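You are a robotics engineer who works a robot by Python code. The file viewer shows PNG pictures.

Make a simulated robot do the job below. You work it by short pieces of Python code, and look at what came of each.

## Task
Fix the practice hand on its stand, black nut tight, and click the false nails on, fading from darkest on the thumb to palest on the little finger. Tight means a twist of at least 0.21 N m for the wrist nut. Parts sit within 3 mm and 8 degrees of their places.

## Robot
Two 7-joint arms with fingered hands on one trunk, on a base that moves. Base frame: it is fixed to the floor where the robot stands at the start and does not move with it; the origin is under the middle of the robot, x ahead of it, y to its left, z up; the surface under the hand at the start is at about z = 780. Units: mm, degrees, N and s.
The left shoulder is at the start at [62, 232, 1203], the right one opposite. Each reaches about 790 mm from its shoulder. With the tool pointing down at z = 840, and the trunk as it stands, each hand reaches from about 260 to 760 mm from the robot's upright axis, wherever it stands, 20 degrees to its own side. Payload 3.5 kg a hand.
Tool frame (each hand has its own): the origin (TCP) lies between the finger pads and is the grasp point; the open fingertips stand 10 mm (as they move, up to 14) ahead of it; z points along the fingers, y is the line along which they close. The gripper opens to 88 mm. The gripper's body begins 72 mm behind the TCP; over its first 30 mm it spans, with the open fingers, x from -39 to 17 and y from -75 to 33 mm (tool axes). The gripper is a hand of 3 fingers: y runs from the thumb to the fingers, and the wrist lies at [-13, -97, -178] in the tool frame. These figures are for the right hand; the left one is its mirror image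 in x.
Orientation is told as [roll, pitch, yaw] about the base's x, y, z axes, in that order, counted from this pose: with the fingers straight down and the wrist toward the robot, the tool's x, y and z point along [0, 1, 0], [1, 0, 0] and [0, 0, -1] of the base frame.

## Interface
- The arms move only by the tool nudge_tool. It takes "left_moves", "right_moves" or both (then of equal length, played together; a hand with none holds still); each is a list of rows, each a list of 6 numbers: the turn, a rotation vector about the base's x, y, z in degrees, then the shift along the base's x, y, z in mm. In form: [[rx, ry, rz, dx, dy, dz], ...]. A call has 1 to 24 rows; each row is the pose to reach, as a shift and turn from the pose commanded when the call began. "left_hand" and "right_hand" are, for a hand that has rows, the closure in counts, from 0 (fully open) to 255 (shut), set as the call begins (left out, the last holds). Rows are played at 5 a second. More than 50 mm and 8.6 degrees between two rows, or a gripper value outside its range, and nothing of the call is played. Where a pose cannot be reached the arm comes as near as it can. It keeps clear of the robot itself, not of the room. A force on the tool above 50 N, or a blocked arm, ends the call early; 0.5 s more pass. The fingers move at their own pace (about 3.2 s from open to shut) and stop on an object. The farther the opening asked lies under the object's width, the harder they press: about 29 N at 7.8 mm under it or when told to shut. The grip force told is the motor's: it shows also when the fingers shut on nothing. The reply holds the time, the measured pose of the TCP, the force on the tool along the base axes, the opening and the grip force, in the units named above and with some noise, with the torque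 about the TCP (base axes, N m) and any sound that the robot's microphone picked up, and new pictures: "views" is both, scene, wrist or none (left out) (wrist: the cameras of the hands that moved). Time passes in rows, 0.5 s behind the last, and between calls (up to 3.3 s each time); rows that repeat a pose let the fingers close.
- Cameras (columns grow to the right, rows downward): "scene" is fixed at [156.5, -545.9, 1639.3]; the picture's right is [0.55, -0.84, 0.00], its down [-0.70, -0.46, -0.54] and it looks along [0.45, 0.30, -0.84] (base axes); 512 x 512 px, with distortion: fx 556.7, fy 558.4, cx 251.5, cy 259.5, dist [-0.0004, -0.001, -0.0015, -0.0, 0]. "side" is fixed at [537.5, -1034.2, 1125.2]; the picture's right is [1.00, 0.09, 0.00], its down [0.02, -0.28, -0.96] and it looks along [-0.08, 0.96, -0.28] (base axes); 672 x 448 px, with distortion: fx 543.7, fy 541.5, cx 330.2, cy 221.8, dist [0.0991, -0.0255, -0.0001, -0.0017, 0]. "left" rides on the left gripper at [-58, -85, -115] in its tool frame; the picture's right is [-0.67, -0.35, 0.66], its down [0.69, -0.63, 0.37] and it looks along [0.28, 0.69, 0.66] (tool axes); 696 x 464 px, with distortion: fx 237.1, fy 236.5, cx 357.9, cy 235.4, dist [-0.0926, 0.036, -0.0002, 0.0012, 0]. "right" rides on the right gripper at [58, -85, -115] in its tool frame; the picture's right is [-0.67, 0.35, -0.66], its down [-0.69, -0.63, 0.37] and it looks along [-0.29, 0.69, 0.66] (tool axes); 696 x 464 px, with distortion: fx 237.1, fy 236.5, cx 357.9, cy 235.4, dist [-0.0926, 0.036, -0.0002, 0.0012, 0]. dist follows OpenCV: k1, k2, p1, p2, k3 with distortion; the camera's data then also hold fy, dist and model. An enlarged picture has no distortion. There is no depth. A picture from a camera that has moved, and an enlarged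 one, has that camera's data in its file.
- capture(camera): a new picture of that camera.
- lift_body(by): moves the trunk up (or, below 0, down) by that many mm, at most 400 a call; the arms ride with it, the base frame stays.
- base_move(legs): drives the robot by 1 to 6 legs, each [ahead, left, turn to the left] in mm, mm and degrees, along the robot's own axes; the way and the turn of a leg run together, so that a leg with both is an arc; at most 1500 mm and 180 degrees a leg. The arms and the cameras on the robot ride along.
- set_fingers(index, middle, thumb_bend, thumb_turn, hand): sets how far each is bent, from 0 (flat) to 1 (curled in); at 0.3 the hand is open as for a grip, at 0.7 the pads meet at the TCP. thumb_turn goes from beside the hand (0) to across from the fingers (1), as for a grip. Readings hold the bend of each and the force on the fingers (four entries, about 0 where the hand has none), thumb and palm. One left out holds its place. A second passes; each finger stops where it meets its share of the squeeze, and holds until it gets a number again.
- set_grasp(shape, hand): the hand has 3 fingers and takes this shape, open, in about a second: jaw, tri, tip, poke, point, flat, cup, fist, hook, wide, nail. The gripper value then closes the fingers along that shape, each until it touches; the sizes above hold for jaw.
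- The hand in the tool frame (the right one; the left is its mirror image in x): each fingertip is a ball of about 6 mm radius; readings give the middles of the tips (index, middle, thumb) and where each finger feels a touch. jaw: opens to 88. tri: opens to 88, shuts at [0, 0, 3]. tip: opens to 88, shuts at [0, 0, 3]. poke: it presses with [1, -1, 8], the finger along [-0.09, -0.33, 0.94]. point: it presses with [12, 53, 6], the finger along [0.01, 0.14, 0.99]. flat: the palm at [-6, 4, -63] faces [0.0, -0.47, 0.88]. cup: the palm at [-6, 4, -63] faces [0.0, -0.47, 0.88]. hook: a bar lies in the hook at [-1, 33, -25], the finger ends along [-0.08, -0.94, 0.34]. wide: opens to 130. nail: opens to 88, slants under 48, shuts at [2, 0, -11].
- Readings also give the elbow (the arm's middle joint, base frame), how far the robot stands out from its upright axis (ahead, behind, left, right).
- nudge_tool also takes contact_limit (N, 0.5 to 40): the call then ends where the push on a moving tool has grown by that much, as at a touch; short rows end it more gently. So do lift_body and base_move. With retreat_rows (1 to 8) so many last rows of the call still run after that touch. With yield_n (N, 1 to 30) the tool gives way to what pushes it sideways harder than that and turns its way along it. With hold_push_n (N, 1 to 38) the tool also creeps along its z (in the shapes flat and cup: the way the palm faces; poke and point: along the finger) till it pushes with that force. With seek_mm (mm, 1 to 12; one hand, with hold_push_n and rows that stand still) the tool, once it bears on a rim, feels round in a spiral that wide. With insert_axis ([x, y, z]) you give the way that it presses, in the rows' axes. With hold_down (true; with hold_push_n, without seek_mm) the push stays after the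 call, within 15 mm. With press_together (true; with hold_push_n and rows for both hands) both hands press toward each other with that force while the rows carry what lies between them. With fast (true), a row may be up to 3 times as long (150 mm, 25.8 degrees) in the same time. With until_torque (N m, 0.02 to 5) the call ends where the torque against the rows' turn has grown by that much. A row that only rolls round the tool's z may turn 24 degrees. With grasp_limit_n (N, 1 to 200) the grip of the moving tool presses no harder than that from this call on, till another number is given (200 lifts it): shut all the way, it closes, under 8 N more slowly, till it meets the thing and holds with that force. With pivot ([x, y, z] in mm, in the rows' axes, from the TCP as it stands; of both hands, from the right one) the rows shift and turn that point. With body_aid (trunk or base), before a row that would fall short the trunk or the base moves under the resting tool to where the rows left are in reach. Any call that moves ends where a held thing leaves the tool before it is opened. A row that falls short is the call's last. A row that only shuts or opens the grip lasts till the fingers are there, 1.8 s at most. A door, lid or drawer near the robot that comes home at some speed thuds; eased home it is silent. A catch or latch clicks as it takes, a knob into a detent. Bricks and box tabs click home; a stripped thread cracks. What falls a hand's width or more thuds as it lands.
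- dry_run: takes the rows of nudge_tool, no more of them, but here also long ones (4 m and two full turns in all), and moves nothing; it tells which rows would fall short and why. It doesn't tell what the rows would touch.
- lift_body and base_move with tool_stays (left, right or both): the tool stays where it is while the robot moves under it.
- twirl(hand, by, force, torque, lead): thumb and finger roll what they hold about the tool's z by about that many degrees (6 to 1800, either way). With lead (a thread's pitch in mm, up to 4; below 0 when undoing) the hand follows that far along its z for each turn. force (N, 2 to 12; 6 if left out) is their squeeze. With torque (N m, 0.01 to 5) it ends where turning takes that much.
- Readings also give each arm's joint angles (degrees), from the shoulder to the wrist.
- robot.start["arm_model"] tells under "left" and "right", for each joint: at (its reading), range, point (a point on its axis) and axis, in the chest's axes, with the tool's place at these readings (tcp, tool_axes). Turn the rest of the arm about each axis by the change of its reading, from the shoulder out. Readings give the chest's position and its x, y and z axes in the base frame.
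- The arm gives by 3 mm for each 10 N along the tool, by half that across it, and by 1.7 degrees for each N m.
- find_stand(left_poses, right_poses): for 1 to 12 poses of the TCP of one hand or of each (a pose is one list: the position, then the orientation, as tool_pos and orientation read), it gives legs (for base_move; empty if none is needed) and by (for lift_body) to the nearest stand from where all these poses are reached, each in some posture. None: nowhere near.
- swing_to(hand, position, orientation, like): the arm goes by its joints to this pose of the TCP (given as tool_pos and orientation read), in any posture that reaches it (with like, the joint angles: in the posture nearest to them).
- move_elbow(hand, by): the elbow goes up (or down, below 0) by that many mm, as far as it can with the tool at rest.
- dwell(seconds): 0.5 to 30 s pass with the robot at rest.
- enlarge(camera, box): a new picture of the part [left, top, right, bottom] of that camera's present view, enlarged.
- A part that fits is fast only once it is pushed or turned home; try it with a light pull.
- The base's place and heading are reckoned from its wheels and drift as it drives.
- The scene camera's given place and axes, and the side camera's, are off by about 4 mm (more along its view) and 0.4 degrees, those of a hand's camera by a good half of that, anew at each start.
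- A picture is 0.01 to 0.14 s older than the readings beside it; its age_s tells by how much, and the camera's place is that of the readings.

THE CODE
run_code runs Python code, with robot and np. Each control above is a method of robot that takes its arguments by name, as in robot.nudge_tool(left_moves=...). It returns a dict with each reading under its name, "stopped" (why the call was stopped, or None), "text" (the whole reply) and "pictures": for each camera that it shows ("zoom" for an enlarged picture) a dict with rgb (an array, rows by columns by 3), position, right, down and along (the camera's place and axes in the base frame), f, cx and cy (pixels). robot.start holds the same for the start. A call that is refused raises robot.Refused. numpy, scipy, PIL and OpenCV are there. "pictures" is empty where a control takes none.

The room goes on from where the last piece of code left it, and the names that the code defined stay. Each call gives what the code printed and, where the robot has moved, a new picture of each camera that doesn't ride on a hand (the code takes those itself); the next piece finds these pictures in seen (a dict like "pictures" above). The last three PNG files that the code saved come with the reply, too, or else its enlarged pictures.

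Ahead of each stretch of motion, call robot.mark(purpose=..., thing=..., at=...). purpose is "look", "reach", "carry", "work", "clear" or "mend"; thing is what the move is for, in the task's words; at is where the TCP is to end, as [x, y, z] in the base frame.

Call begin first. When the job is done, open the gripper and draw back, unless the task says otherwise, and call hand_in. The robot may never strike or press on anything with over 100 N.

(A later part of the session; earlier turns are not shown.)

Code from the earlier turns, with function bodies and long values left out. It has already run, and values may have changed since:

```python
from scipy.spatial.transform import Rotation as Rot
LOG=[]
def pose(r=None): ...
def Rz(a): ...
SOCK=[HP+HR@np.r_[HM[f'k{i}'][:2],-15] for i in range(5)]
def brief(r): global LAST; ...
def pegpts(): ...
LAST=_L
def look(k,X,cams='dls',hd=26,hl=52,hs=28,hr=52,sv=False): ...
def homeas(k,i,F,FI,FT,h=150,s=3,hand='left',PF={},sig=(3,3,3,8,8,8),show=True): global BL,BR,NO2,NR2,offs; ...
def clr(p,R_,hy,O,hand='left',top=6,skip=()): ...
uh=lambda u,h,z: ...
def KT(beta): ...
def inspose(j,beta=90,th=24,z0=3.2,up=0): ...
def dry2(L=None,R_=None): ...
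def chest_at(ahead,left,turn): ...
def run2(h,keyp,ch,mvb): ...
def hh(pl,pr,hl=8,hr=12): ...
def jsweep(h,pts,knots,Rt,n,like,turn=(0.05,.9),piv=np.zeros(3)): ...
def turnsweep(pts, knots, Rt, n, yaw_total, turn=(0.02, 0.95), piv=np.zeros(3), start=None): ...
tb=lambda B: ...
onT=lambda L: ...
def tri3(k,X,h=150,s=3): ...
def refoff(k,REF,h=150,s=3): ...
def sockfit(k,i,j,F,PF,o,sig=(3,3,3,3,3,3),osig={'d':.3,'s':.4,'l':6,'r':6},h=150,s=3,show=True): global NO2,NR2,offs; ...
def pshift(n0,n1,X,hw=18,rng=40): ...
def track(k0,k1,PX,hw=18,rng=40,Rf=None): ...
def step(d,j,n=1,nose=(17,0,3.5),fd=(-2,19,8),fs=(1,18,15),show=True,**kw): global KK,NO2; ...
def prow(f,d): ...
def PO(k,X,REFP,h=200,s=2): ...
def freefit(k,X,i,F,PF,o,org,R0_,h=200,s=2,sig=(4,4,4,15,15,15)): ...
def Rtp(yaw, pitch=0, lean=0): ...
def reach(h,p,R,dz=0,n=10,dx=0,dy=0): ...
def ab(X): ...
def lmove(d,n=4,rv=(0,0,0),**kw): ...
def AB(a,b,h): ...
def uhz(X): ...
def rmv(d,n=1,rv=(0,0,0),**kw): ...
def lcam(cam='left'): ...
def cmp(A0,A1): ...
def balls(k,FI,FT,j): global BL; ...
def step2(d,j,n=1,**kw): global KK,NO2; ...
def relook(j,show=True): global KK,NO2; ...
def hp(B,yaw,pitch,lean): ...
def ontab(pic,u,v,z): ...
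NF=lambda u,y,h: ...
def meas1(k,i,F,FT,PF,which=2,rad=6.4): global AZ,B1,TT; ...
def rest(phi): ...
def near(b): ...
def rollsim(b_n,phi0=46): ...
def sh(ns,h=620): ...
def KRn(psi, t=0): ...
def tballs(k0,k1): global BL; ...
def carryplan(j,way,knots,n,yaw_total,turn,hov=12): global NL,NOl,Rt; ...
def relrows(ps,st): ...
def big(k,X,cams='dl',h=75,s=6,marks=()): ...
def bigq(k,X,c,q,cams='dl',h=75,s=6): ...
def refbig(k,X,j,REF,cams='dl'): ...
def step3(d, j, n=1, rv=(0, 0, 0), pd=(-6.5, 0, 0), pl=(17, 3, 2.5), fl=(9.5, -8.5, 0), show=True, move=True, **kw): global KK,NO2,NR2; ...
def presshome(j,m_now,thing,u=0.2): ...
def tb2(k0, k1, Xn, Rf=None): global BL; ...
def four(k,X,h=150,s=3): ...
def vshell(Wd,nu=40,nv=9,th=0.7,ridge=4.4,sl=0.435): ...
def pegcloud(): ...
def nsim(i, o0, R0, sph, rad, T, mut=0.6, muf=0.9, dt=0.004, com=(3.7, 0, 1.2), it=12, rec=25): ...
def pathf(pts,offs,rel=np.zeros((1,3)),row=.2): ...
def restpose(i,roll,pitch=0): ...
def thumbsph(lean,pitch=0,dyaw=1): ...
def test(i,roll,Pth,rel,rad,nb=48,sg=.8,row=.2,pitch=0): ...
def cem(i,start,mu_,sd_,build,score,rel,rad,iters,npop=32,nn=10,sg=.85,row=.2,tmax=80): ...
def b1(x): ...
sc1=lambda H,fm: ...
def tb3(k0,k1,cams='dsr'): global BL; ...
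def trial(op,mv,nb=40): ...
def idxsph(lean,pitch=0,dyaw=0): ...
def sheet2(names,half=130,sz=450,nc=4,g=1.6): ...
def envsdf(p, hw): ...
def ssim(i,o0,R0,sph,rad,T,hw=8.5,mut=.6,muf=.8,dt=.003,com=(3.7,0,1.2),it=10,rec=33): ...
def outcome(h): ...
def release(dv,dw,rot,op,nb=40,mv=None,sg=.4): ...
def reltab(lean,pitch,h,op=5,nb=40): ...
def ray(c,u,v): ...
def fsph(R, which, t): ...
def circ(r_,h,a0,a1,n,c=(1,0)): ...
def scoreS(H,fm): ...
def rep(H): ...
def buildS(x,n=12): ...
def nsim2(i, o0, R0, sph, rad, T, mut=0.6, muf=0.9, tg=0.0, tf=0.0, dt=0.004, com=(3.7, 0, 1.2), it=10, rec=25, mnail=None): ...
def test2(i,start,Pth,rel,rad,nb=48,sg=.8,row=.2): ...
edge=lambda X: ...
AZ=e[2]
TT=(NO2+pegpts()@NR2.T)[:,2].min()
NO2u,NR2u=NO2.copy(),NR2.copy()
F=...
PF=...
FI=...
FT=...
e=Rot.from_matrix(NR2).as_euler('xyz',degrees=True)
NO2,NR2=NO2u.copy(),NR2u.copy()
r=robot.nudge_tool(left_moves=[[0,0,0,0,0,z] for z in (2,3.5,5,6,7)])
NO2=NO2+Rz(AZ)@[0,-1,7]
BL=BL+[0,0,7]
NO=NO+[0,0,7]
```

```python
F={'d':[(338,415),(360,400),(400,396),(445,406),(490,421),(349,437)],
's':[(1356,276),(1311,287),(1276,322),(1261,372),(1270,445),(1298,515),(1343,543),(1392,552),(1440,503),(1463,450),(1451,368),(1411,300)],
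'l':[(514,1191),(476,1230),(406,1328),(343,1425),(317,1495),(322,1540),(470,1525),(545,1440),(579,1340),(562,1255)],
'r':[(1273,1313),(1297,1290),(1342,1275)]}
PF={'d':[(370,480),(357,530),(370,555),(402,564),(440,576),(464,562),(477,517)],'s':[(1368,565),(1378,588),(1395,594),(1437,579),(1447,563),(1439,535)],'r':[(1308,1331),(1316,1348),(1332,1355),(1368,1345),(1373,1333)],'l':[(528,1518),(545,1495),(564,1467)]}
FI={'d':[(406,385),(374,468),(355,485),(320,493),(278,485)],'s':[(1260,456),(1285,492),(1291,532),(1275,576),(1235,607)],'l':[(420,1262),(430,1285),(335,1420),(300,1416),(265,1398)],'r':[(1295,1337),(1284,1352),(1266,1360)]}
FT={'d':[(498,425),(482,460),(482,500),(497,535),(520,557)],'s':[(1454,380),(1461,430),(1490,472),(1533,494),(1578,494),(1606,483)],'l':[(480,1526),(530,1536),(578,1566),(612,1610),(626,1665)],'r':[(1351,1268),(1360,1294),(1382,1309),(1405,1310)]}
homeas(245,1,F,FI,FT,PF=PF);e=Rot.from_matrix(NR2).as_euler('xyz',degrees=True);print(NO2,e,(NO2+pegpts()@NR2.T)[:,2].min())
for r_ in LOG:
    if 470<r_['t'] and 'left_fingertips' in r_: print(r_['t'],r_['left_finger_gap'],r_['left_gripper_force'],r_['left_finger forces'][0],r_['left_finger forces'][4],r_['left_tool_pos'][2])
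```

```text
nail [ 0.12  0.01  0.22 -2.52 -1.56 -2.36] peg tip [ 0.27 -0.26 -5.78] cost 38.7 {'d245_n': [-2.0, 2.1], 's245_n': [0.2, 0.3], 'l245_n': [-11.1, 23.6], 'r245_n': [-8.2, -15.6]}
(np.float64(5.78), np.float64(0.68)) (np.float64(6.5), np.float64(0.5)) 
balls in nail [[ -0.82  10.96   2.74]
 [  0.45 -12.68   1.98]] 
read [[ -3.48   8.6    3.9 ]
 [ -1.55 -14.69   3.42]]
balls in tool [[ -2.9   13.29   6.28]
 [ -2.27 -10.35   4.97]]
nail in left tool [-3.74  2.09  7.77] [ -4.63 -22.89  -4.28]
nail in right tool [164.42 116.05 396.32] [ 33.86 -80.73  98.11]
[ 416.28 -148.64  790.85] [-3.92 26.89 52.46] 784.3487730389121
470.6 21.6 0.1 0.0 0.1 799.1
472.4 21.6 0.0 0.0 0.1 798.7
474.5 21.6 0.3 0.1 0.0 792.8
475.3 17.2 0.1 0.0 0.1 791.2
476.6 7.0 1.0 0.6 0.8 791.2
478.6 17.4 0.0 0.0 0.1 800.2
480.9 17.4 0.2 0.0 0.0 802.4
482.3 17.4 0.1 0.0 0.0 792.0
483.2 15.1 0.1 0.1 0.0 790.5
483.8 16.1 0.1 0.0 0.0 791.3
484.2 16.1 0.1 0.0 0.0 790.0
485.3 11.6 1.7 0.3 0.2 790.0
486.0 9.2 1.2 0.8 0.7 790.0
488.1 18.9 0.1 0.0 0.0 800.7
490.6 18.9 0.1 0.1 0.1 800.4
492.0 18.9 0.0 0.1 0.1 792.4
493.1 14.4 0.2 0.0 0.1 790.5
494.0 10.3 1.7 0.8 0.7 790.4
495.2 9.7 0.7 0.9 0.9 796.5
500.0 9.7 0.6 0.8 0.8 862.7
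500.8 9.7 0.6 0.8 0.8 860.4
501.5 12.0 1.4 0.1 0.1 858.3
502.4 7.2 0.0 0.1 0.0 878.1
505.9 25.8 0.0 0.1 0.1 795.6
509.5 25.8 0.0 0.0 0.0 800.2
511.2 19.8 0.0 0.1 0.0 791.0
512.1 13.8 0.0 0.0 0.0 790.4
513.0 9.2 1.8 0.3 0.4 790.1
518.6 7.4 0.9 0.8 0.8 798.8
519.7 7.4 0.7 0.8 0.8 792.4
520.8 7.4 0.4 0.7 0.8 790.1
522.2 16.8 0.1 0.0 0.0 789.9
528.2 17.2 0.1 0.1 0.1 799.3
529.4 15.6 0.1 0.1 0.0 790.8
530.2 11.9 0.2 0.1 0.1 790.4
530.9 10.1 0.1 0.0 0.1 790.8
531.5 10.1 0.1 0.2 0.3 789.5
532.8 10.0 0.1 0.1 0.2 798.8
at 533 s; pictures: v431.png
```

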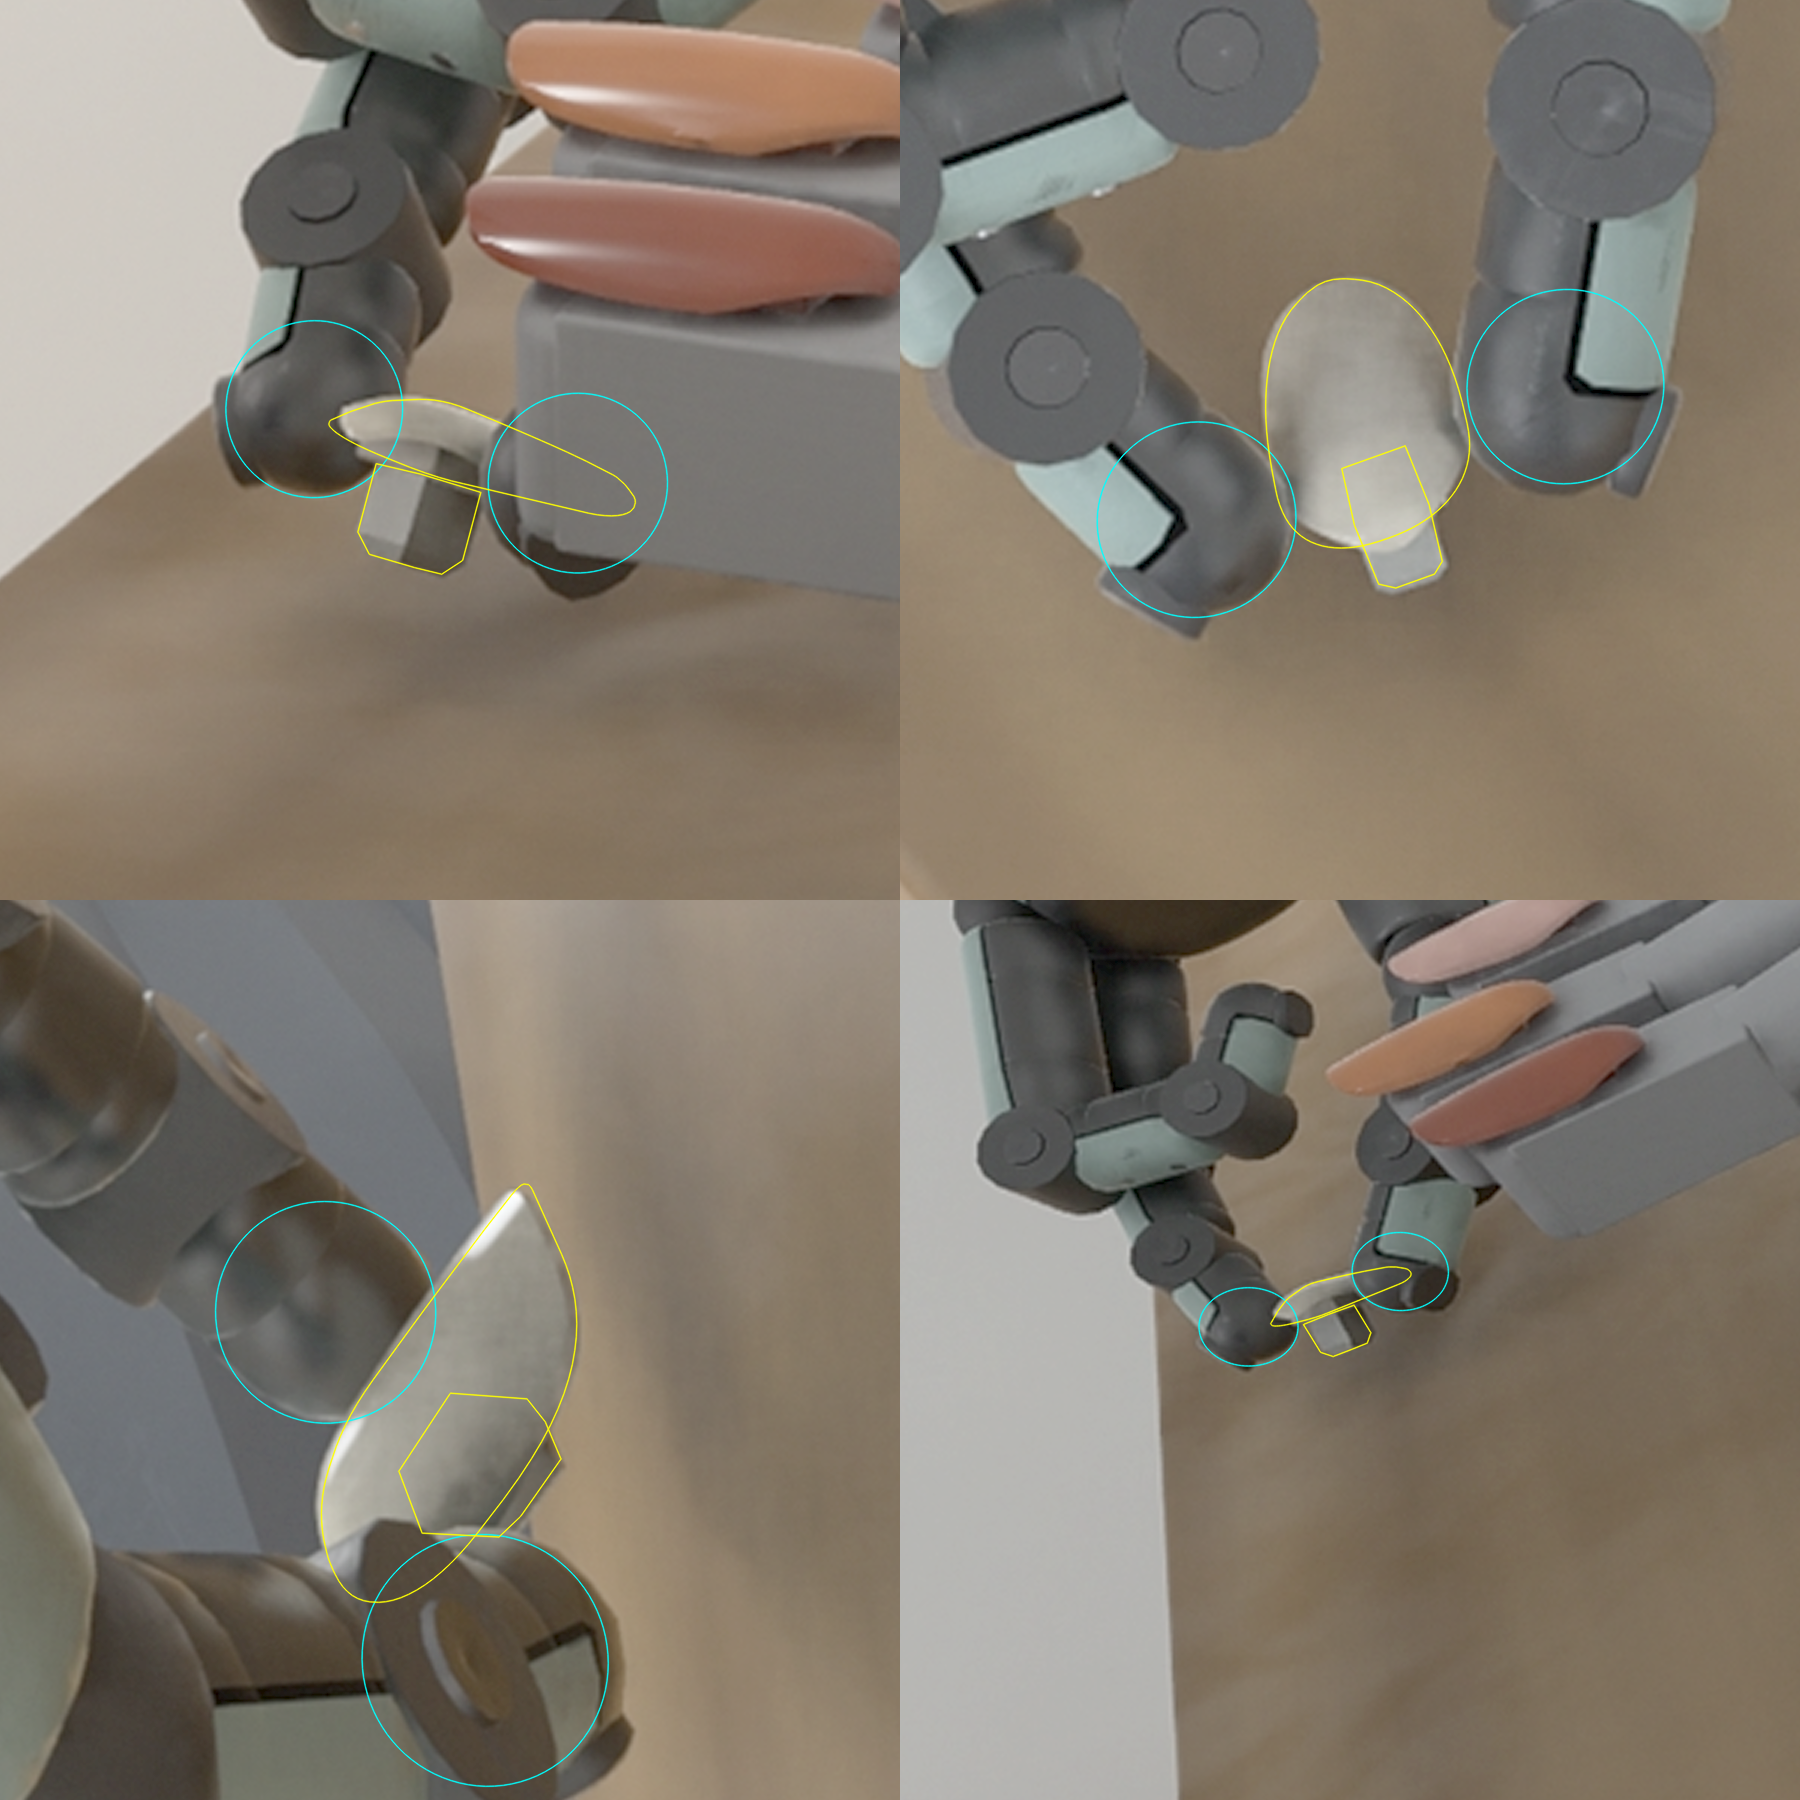

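```python
r=robot.nudge_tool(left_moves=[[0]*6],left_hand=237,grasp_limit_n=1.6);brief(r)
look(246,NO,'dlsr');tb3(245,246,'ds');four(246,NO)
```

```text
t: 533.5 | tool_pos: [419.3, -147.4, 798.3] | orientation: [49.7, -2.9, 144.7] | wrist_force: [0.1, -0.2, 0.3] | mean force: [-0.03, 0.24, 0.17] | ft_torque: [0.02, 0.0, -0.01] | finger_gap: 8.3 | gripper_force: 2.0 | finger forces: [1.6, 0.0, 0.0, 0.0, 1.4, 0.0] | fingertips: [[-1.1, 8.4, 2.7], [6.5, -2.7, -42.0], [0.2, -11.4, 3.1]] | touch: [[-1.9, 4.8, 3.7], -, [-1.0, -7.0, 4.2]] | joint angles: [53.0, 50.7, -85.5, 63.5, -94.3, 119.6, -64.8]
[('d', [10.2, -2.6], 0.94), ('s', [12.3, -7.0], 0.99)] shift [ 0.09 -2.6   1.08] res 0.69
[('d', [0.8, -0.1], 0.98), ('s', [2.8, -0.8], 0.98)] shift [-0.22 -0.5   0.24] res 0.27
nail [[ -1.12   8.31   3.62]
 [  0.16 -13.19   2.07]] 
NF [[  0.77   8.51  16.77]
 [  0.88 -13.08  16.13]]
at 534 s; pictures: scene, side, v432.png
```

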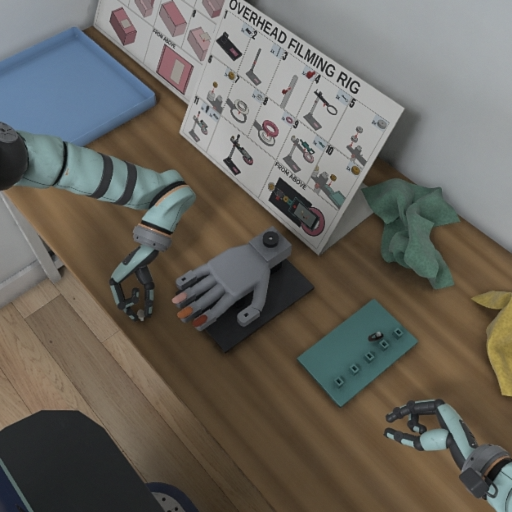

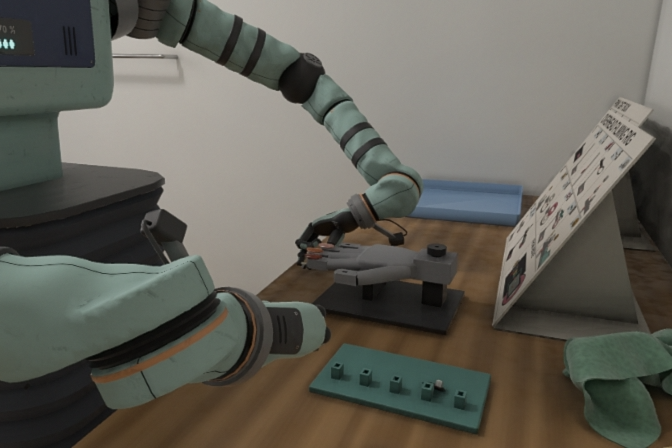

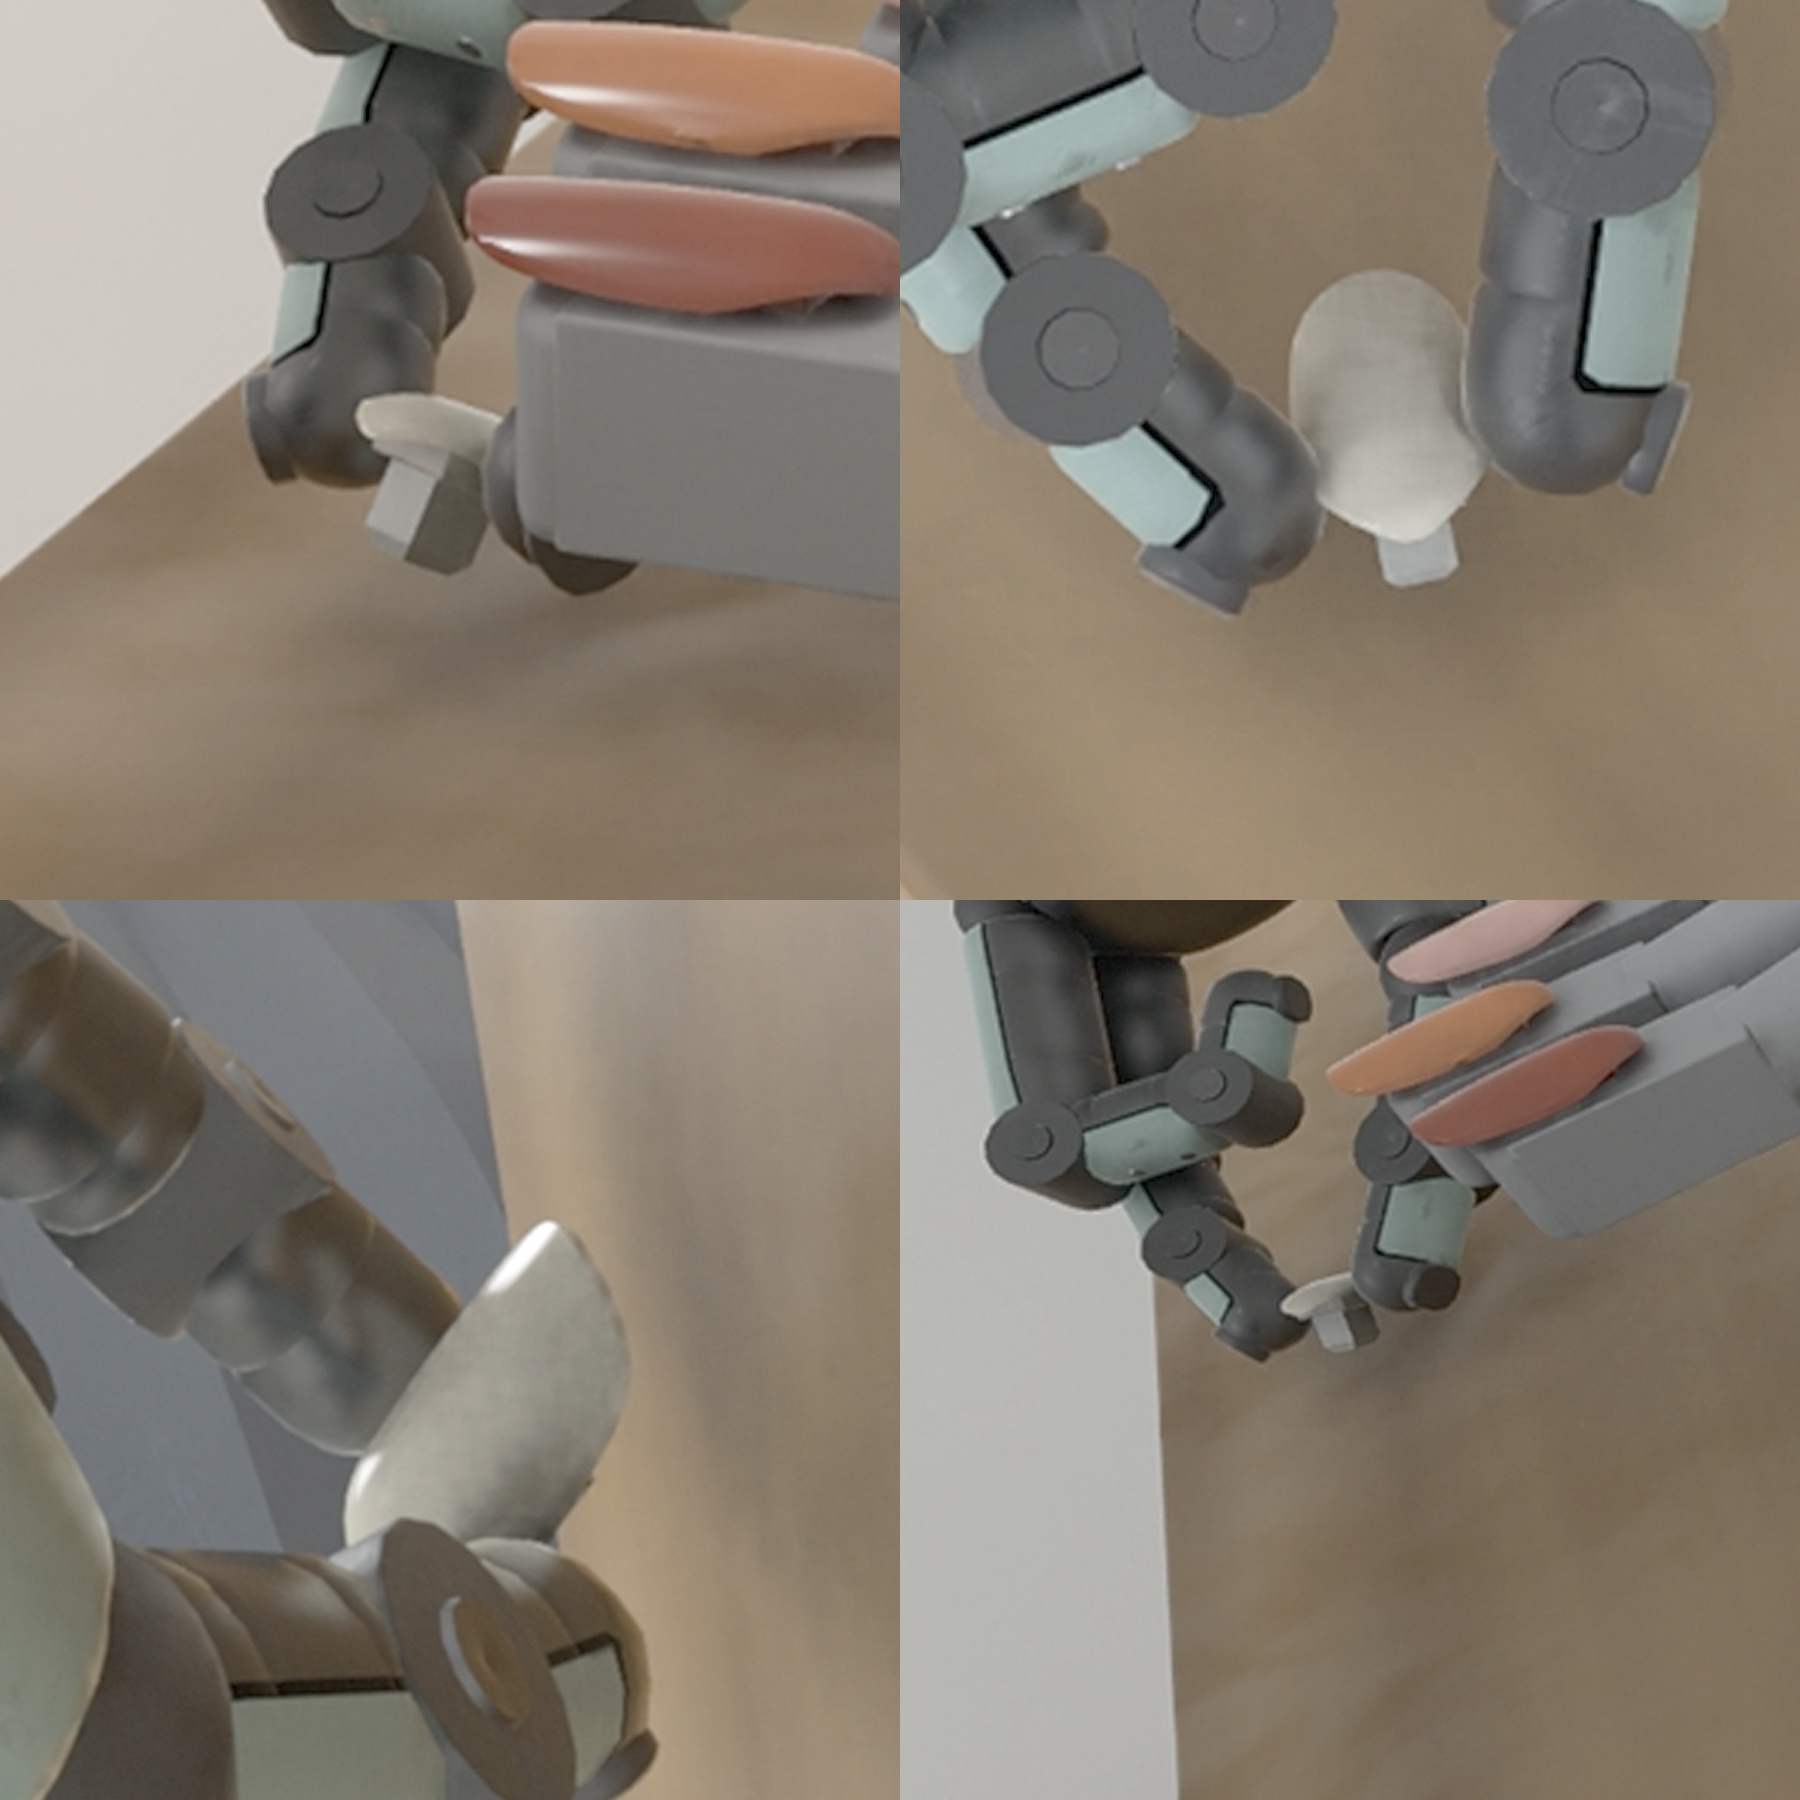

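```python
F={'d':[(356,408),(375,395),(410,392),(450,399),(497,415),(366,432)],
's':[(1388,269),(1343,278),(1306,312),(1291,360),(1293,420),(1322,497),(1365,530),(1408,542),(1452,510),(1484,462),(1462,325),(1432,282)],
'l':[(550,1221),(510,1255),(440,1343),(375,1435),(347,1495),(349,1540),(565,1518),(600,1455),(631,1365),(612,1288),(580,1243)],
'r':[(1281,1307),(1305,1285),(1345,1273)]}
PF={'d':[(383,480),(365,527),(376,551),(405,563),(448,575),(470,563),(484,525)],'s':[(1380,555),(1387,578),(1402,586),(1446,577),(1459,562),(1453,535)],'r':[(1314,1330),(1322,1346),(1339,1353),(1374,1342),(1379,1330)],'l':[(594,1481)]}
FI={'d':[(435,380),(385,474),(350,488),(308,480)],'s':[(1294,432),(1318,468),(1324,510),(1308,553),(1270,582)],'l':[(450,1287),(459,1308),(360,1453),(325,1449),(290,1432)],'r':[(1308,1328),(1297,1343),(1280,1352)]}
FT={'d':[(500,422),(484,458),(484,498),(499,533),(522,555)],'s':[(1461,378),(1468,428),(1497,470),(1541,493),(1586,493),(1614,482)],'l':[(505,1538),(555,1548),(602,1578),(637,1622),(651,1678)],'r':[(1352,1268),(1361,1294),(1383,1309),(1406,1310)]}
homeas(246,1,F,FI,FT,PF=PF);e=Rot.from_matrix(NR2).as_euler('xyz',degrees=True);print(NO2,e)
look(247,NO,'dlsr');track(246,247,{'d':NO2-3*NR2[:,2],'s':NO2-4*NR2[:,2]},hw=20,Rf=NR2);track(246,247,{'l':NO2+19*NR2[:,0]+3*NR2[:,2],'s':NO2+19*NR2[:,0]+3*NR2[:,2]},hw=20,Rf=NR2)
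ps,rows=carryplan(4,[lambda o:o+[8,6,22],lambda o:np.array([445,-138,850]),lambda o:np.array([472,-160,872]),lambda o:SOCK[4]+[-4,6,24]],[0,.18,.45,.7,.88,1],19,106,(0.04,.9),hov=13)
```

```text
nail [-0.18 -1.45  0.13  7.47  1.01 -2.4 ] peg tip [-0.25 -0.67 -5.81] cost 37.2 {'d246_n': [-2.0, 1.6], 's246_n': [0.0, 0.3], 'l246_n': [-1.8, 23.1], 'r246_n': [-7.7, -15.7]}
(np.float64(5.9), np.float64(0.66)) (np.float64(6.49), np.float64(0.5)) 
balls in nail [[ -1.16  10.42   2.03]
 [  0.61 -11.35   3.43]] 
read [[ -2.15   6.74   2.11]
 [ -1.52 -13.08   2.99]]
balls in tool [[-1.93 11.97  4.63]
 [-1.33 -9.91  4.26]]
nail in left tool [-2.96  1.56  6.83] [  3.26 -22.31  -5.23]
nail in right tool [164.02 116.77 395.11] [ 38.6  -72.88 102.01]
[ 417.39 -149.56  791.14] [ 2.29 27.71 49.68]
[('d', [-0.0, 0.0], 1.0), ('s', [0.0, 0.0], 1.0)] shift [-0. -0. -0.] res 0.0
[('l', [-0.0, 0.0], 1.0), ('s', [0.0, 0.0], 1.0)] shift [-0. -0. -0.] res 0.01
target ori [  22.34    2.05 -102.4 ]
[ 417. -149.  798.] [(13.4, 'tnail', 'table'), (15.0, 't0', 'table')] nail (np.float64(13.2), 'table')
[ 419. -148.  803.] [(18.7, 'tnail', 'table'), (20.4, 't0', 'table')] nail (np.float64(18.5), 'table')
[ 421. -146.  809.] [(24.5, 'tnail', 'table'), (26.3, 't0', 'table')] nail (np.float64(24.3), 'table')
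[ 424. -144.  815.] [(30.9, 'tnail', 'table'), (32.7, 't0', 'table')] nail (np.float64(30.7), 'table')
[ 427. -143.  822.] [(38.0, 'tnail', 'table'), (39.9, 't0', 'table')] nail (np.float64(37.8), 'table')
[ 431. -141.  830.] [(45.4, 'tnail', 'cap4'), (45.8, 'tnail', 'table')] nail (np.float64(45.5), 'table')
[ 436. -139.  838.] [(44.4, 'tnail', 'cap4'), (46.8, 't0', 'cap4')] nail (np.float64(49.8), 'pink')
[ 441. -138.  845.] [(44.2, 'tnail', 'cap4'), (45.9, 'tnail', 'f4')] nail (np.float64(49.6), 'pink')
[ 447. -138.  852.] [(44.5, 'tnail', 'cap4'), (45.4, 'tnail', 'f4')] nail (np.float64(47.7), 'cap4')
[ 453. -142.  859.] [(42.7, 'inail', 'pink'), (43.6, 'tnail', 'cap4')] nail (np.float64(43.7), 'cap4')
[ 460. -147.  866.] [(37.2, 'inail', 'pink'), (39.1, 'i0', 'pink')] nail (np.float64(39.0), 'cap4')
[ 467. -154.  871.] [(33.9, 'inail', 'pink'), (34.7, 'inail', 'cap4')] nail (np.float64(33.4), 'cap4')
[ 473. -161.  872.] [(29.4, 'inail', 'cap4'), (29.6, 'i0', 'cap4')] nail (np.float64(28.2), 'cap4')
[ 479. -168.  871.] [(24.0, 'inail', 'cap4'), (24.6, 'i0', 'cap4')] nail (np.float64(23.1), 'cap4')
[ 485. -176.  870.] [(20.9, 'inail', 'cap4'), (20.9, 'inail', 'f4')] nail (np.float64(20.1), 'f4')
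[ 490. -182.  869.] [(18.4, 'inail', 'pink'), (18.9, 'inail', 'f4')] nail (np.float64(18.3), 'f4')
[ 492. -185.  866.] [(16.6, 'inail', 'f4'), (17.3, 'inail', 'pink')] nail (np.float64(15.8), 'f4')
[ 494. -187.  862.] [(13.0, 'inail', 'f3'), (13.0, 'inail', 'f4')] nail (np.float64(11.6), 'f4')
[ 494. -188.  857.] [(8.4, 'inail', 'f3'), (9.0, 'i0', 'f4')] nail (np.float64(7.0), 'f4')
err 0 minmg 29 endmg 30 zw 923 q [  39.   76.  -65.  114. -106.   31.  116.] elb [ 324.  134. 1164.] wr [ 458.  -87. 1037.]
8.15662432596282
every row is in reach
at 534 s; pictures: scene, side, v433.png
```

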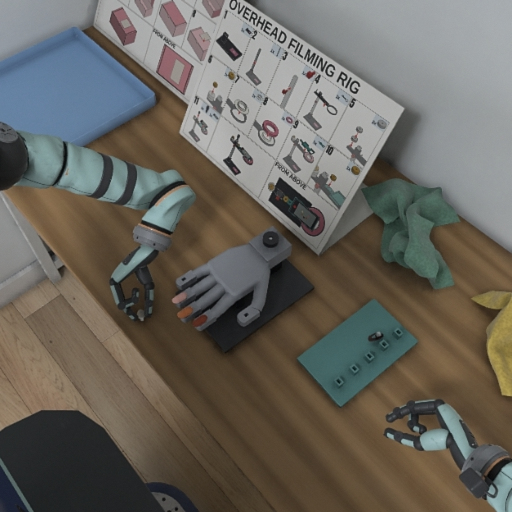

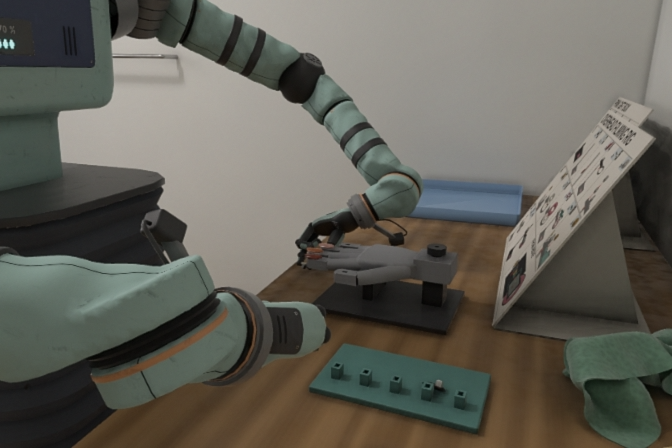

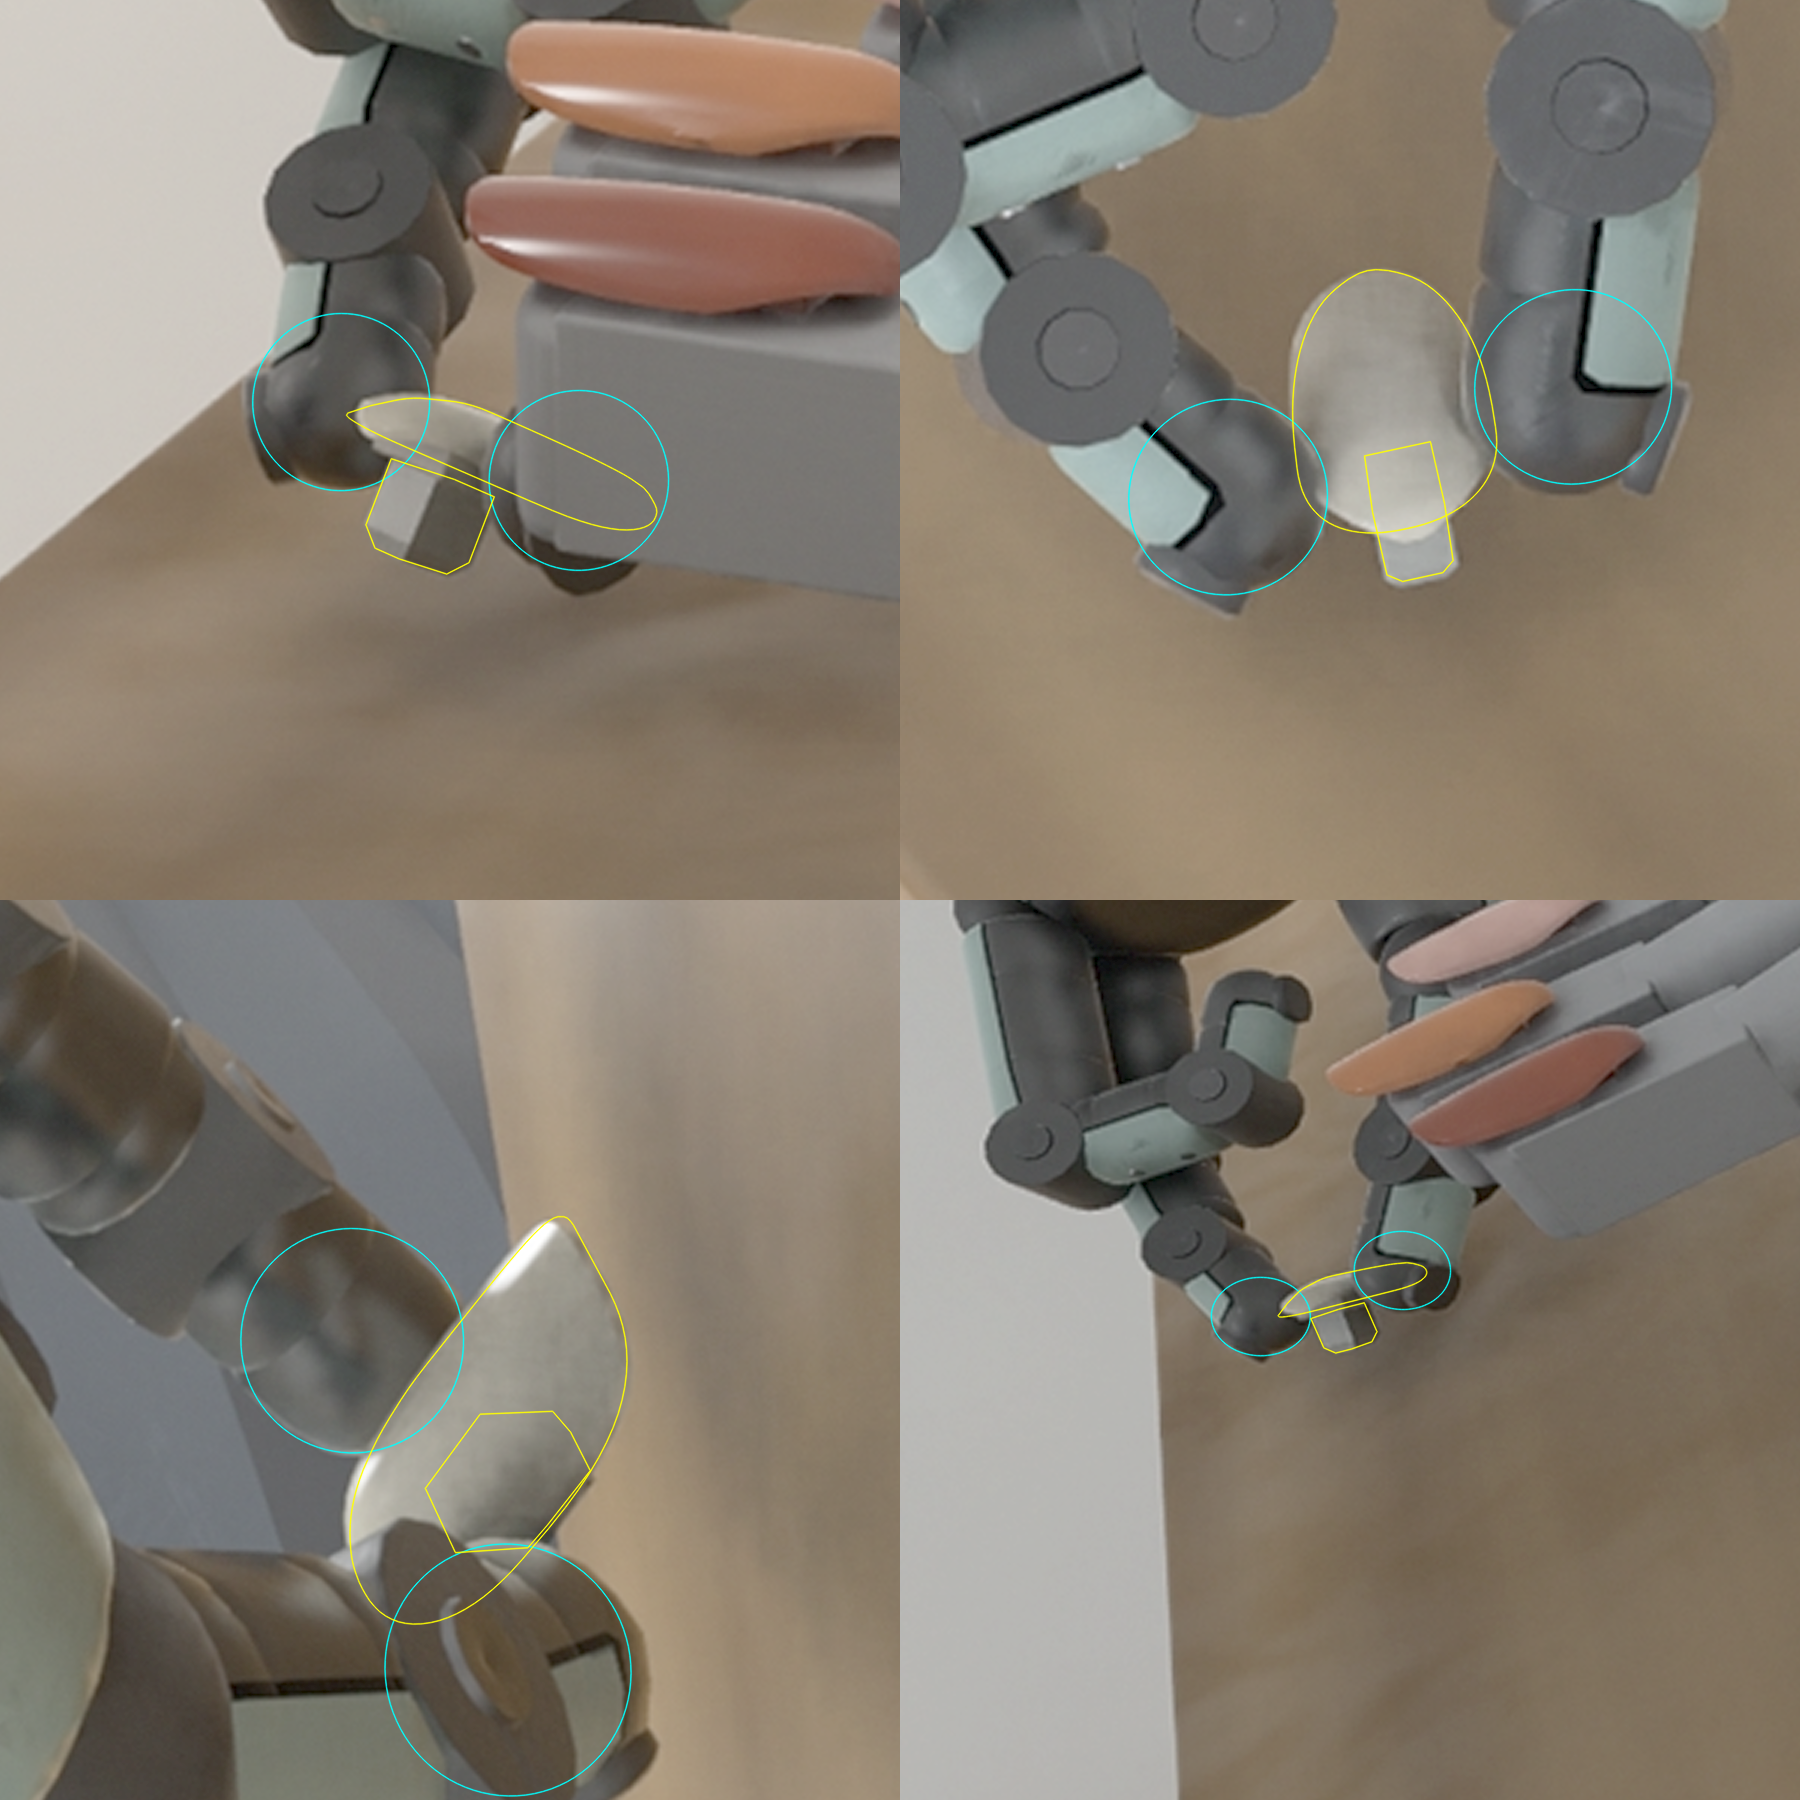

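```python
r=robot.dwell(seconds=1.0);brief(r)
look(248,NO,'dlsr');track(246,248,{'d':NO2-3*NR2[:,2],'s':NO2-4*NR2[:,2]},hw=20,Rf=NR2);track(246,248,{'l':NO2+19*NR2[:,0]+3*NR2[:,2],'s':NO2+19*NR2[:,0]+3*NR2[:,2]},hw=20,Rf=NR2);tb3(246,248,'ds');four(248,NO)
```

```text
t: 534.5 | tool_pos: [419.3, -147.4, 798.3] | orientation: [49.7, -2.9, 144.7] | wrist_force: [0.1, 0.4, -0.5] | mean force: [0.23, 0.24, 0.03] | ft_torque: [-0.02, -0.04, 0.01] | finger_gap: 8.7 | gripper_force: 1.7 | finger forces: [1.7, 0.0, 0.1, 0.0, 1.6, 0.1] | fingertips: [[-1.1, 8.4, 2.7], [6.5, -2.7, -42.0], [0.2, -11.7, 2.2]] | touch: [[-1.3, 5.2, 4.0], -, [-1.3, -7.3, 3.6]] | joint angles: [53.0, 50.7, -85.5, 63.5, -94.3, 119.6, -64.8]
[('d', [0.0, -0.6], 0.99), ('s', [-1.4, -0.3], 0.98)] shift [0.13 0.22 0.07] res 0.16
[('l', [-1.9, -3.1], 0.99), ('s', [-3.6, 0.0], 0.98)] shift [0.05 0.59 0.09] res 0.37
[('d', [-0.6, 0.3], 0.99), ('s', [-1.1, 0.6], 0.99)] shift [ 0.05  0.22 -0.14] res 0.04
[('d', [-1.3, -0.7], 0.97), ('s', [-3.2, -0.8], 0.98)] shift [ 0.34  0.55 -0.05] res 0.35
nail [[ -1.07  10.64   1.91]
 [  0.89 -10.76   3.5 ]] 
NF [[  1.13  10.49  16.41]
 [  1.18 -11.05  16.14]]
at 535 s; pictures: scene, side, v434.png
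```

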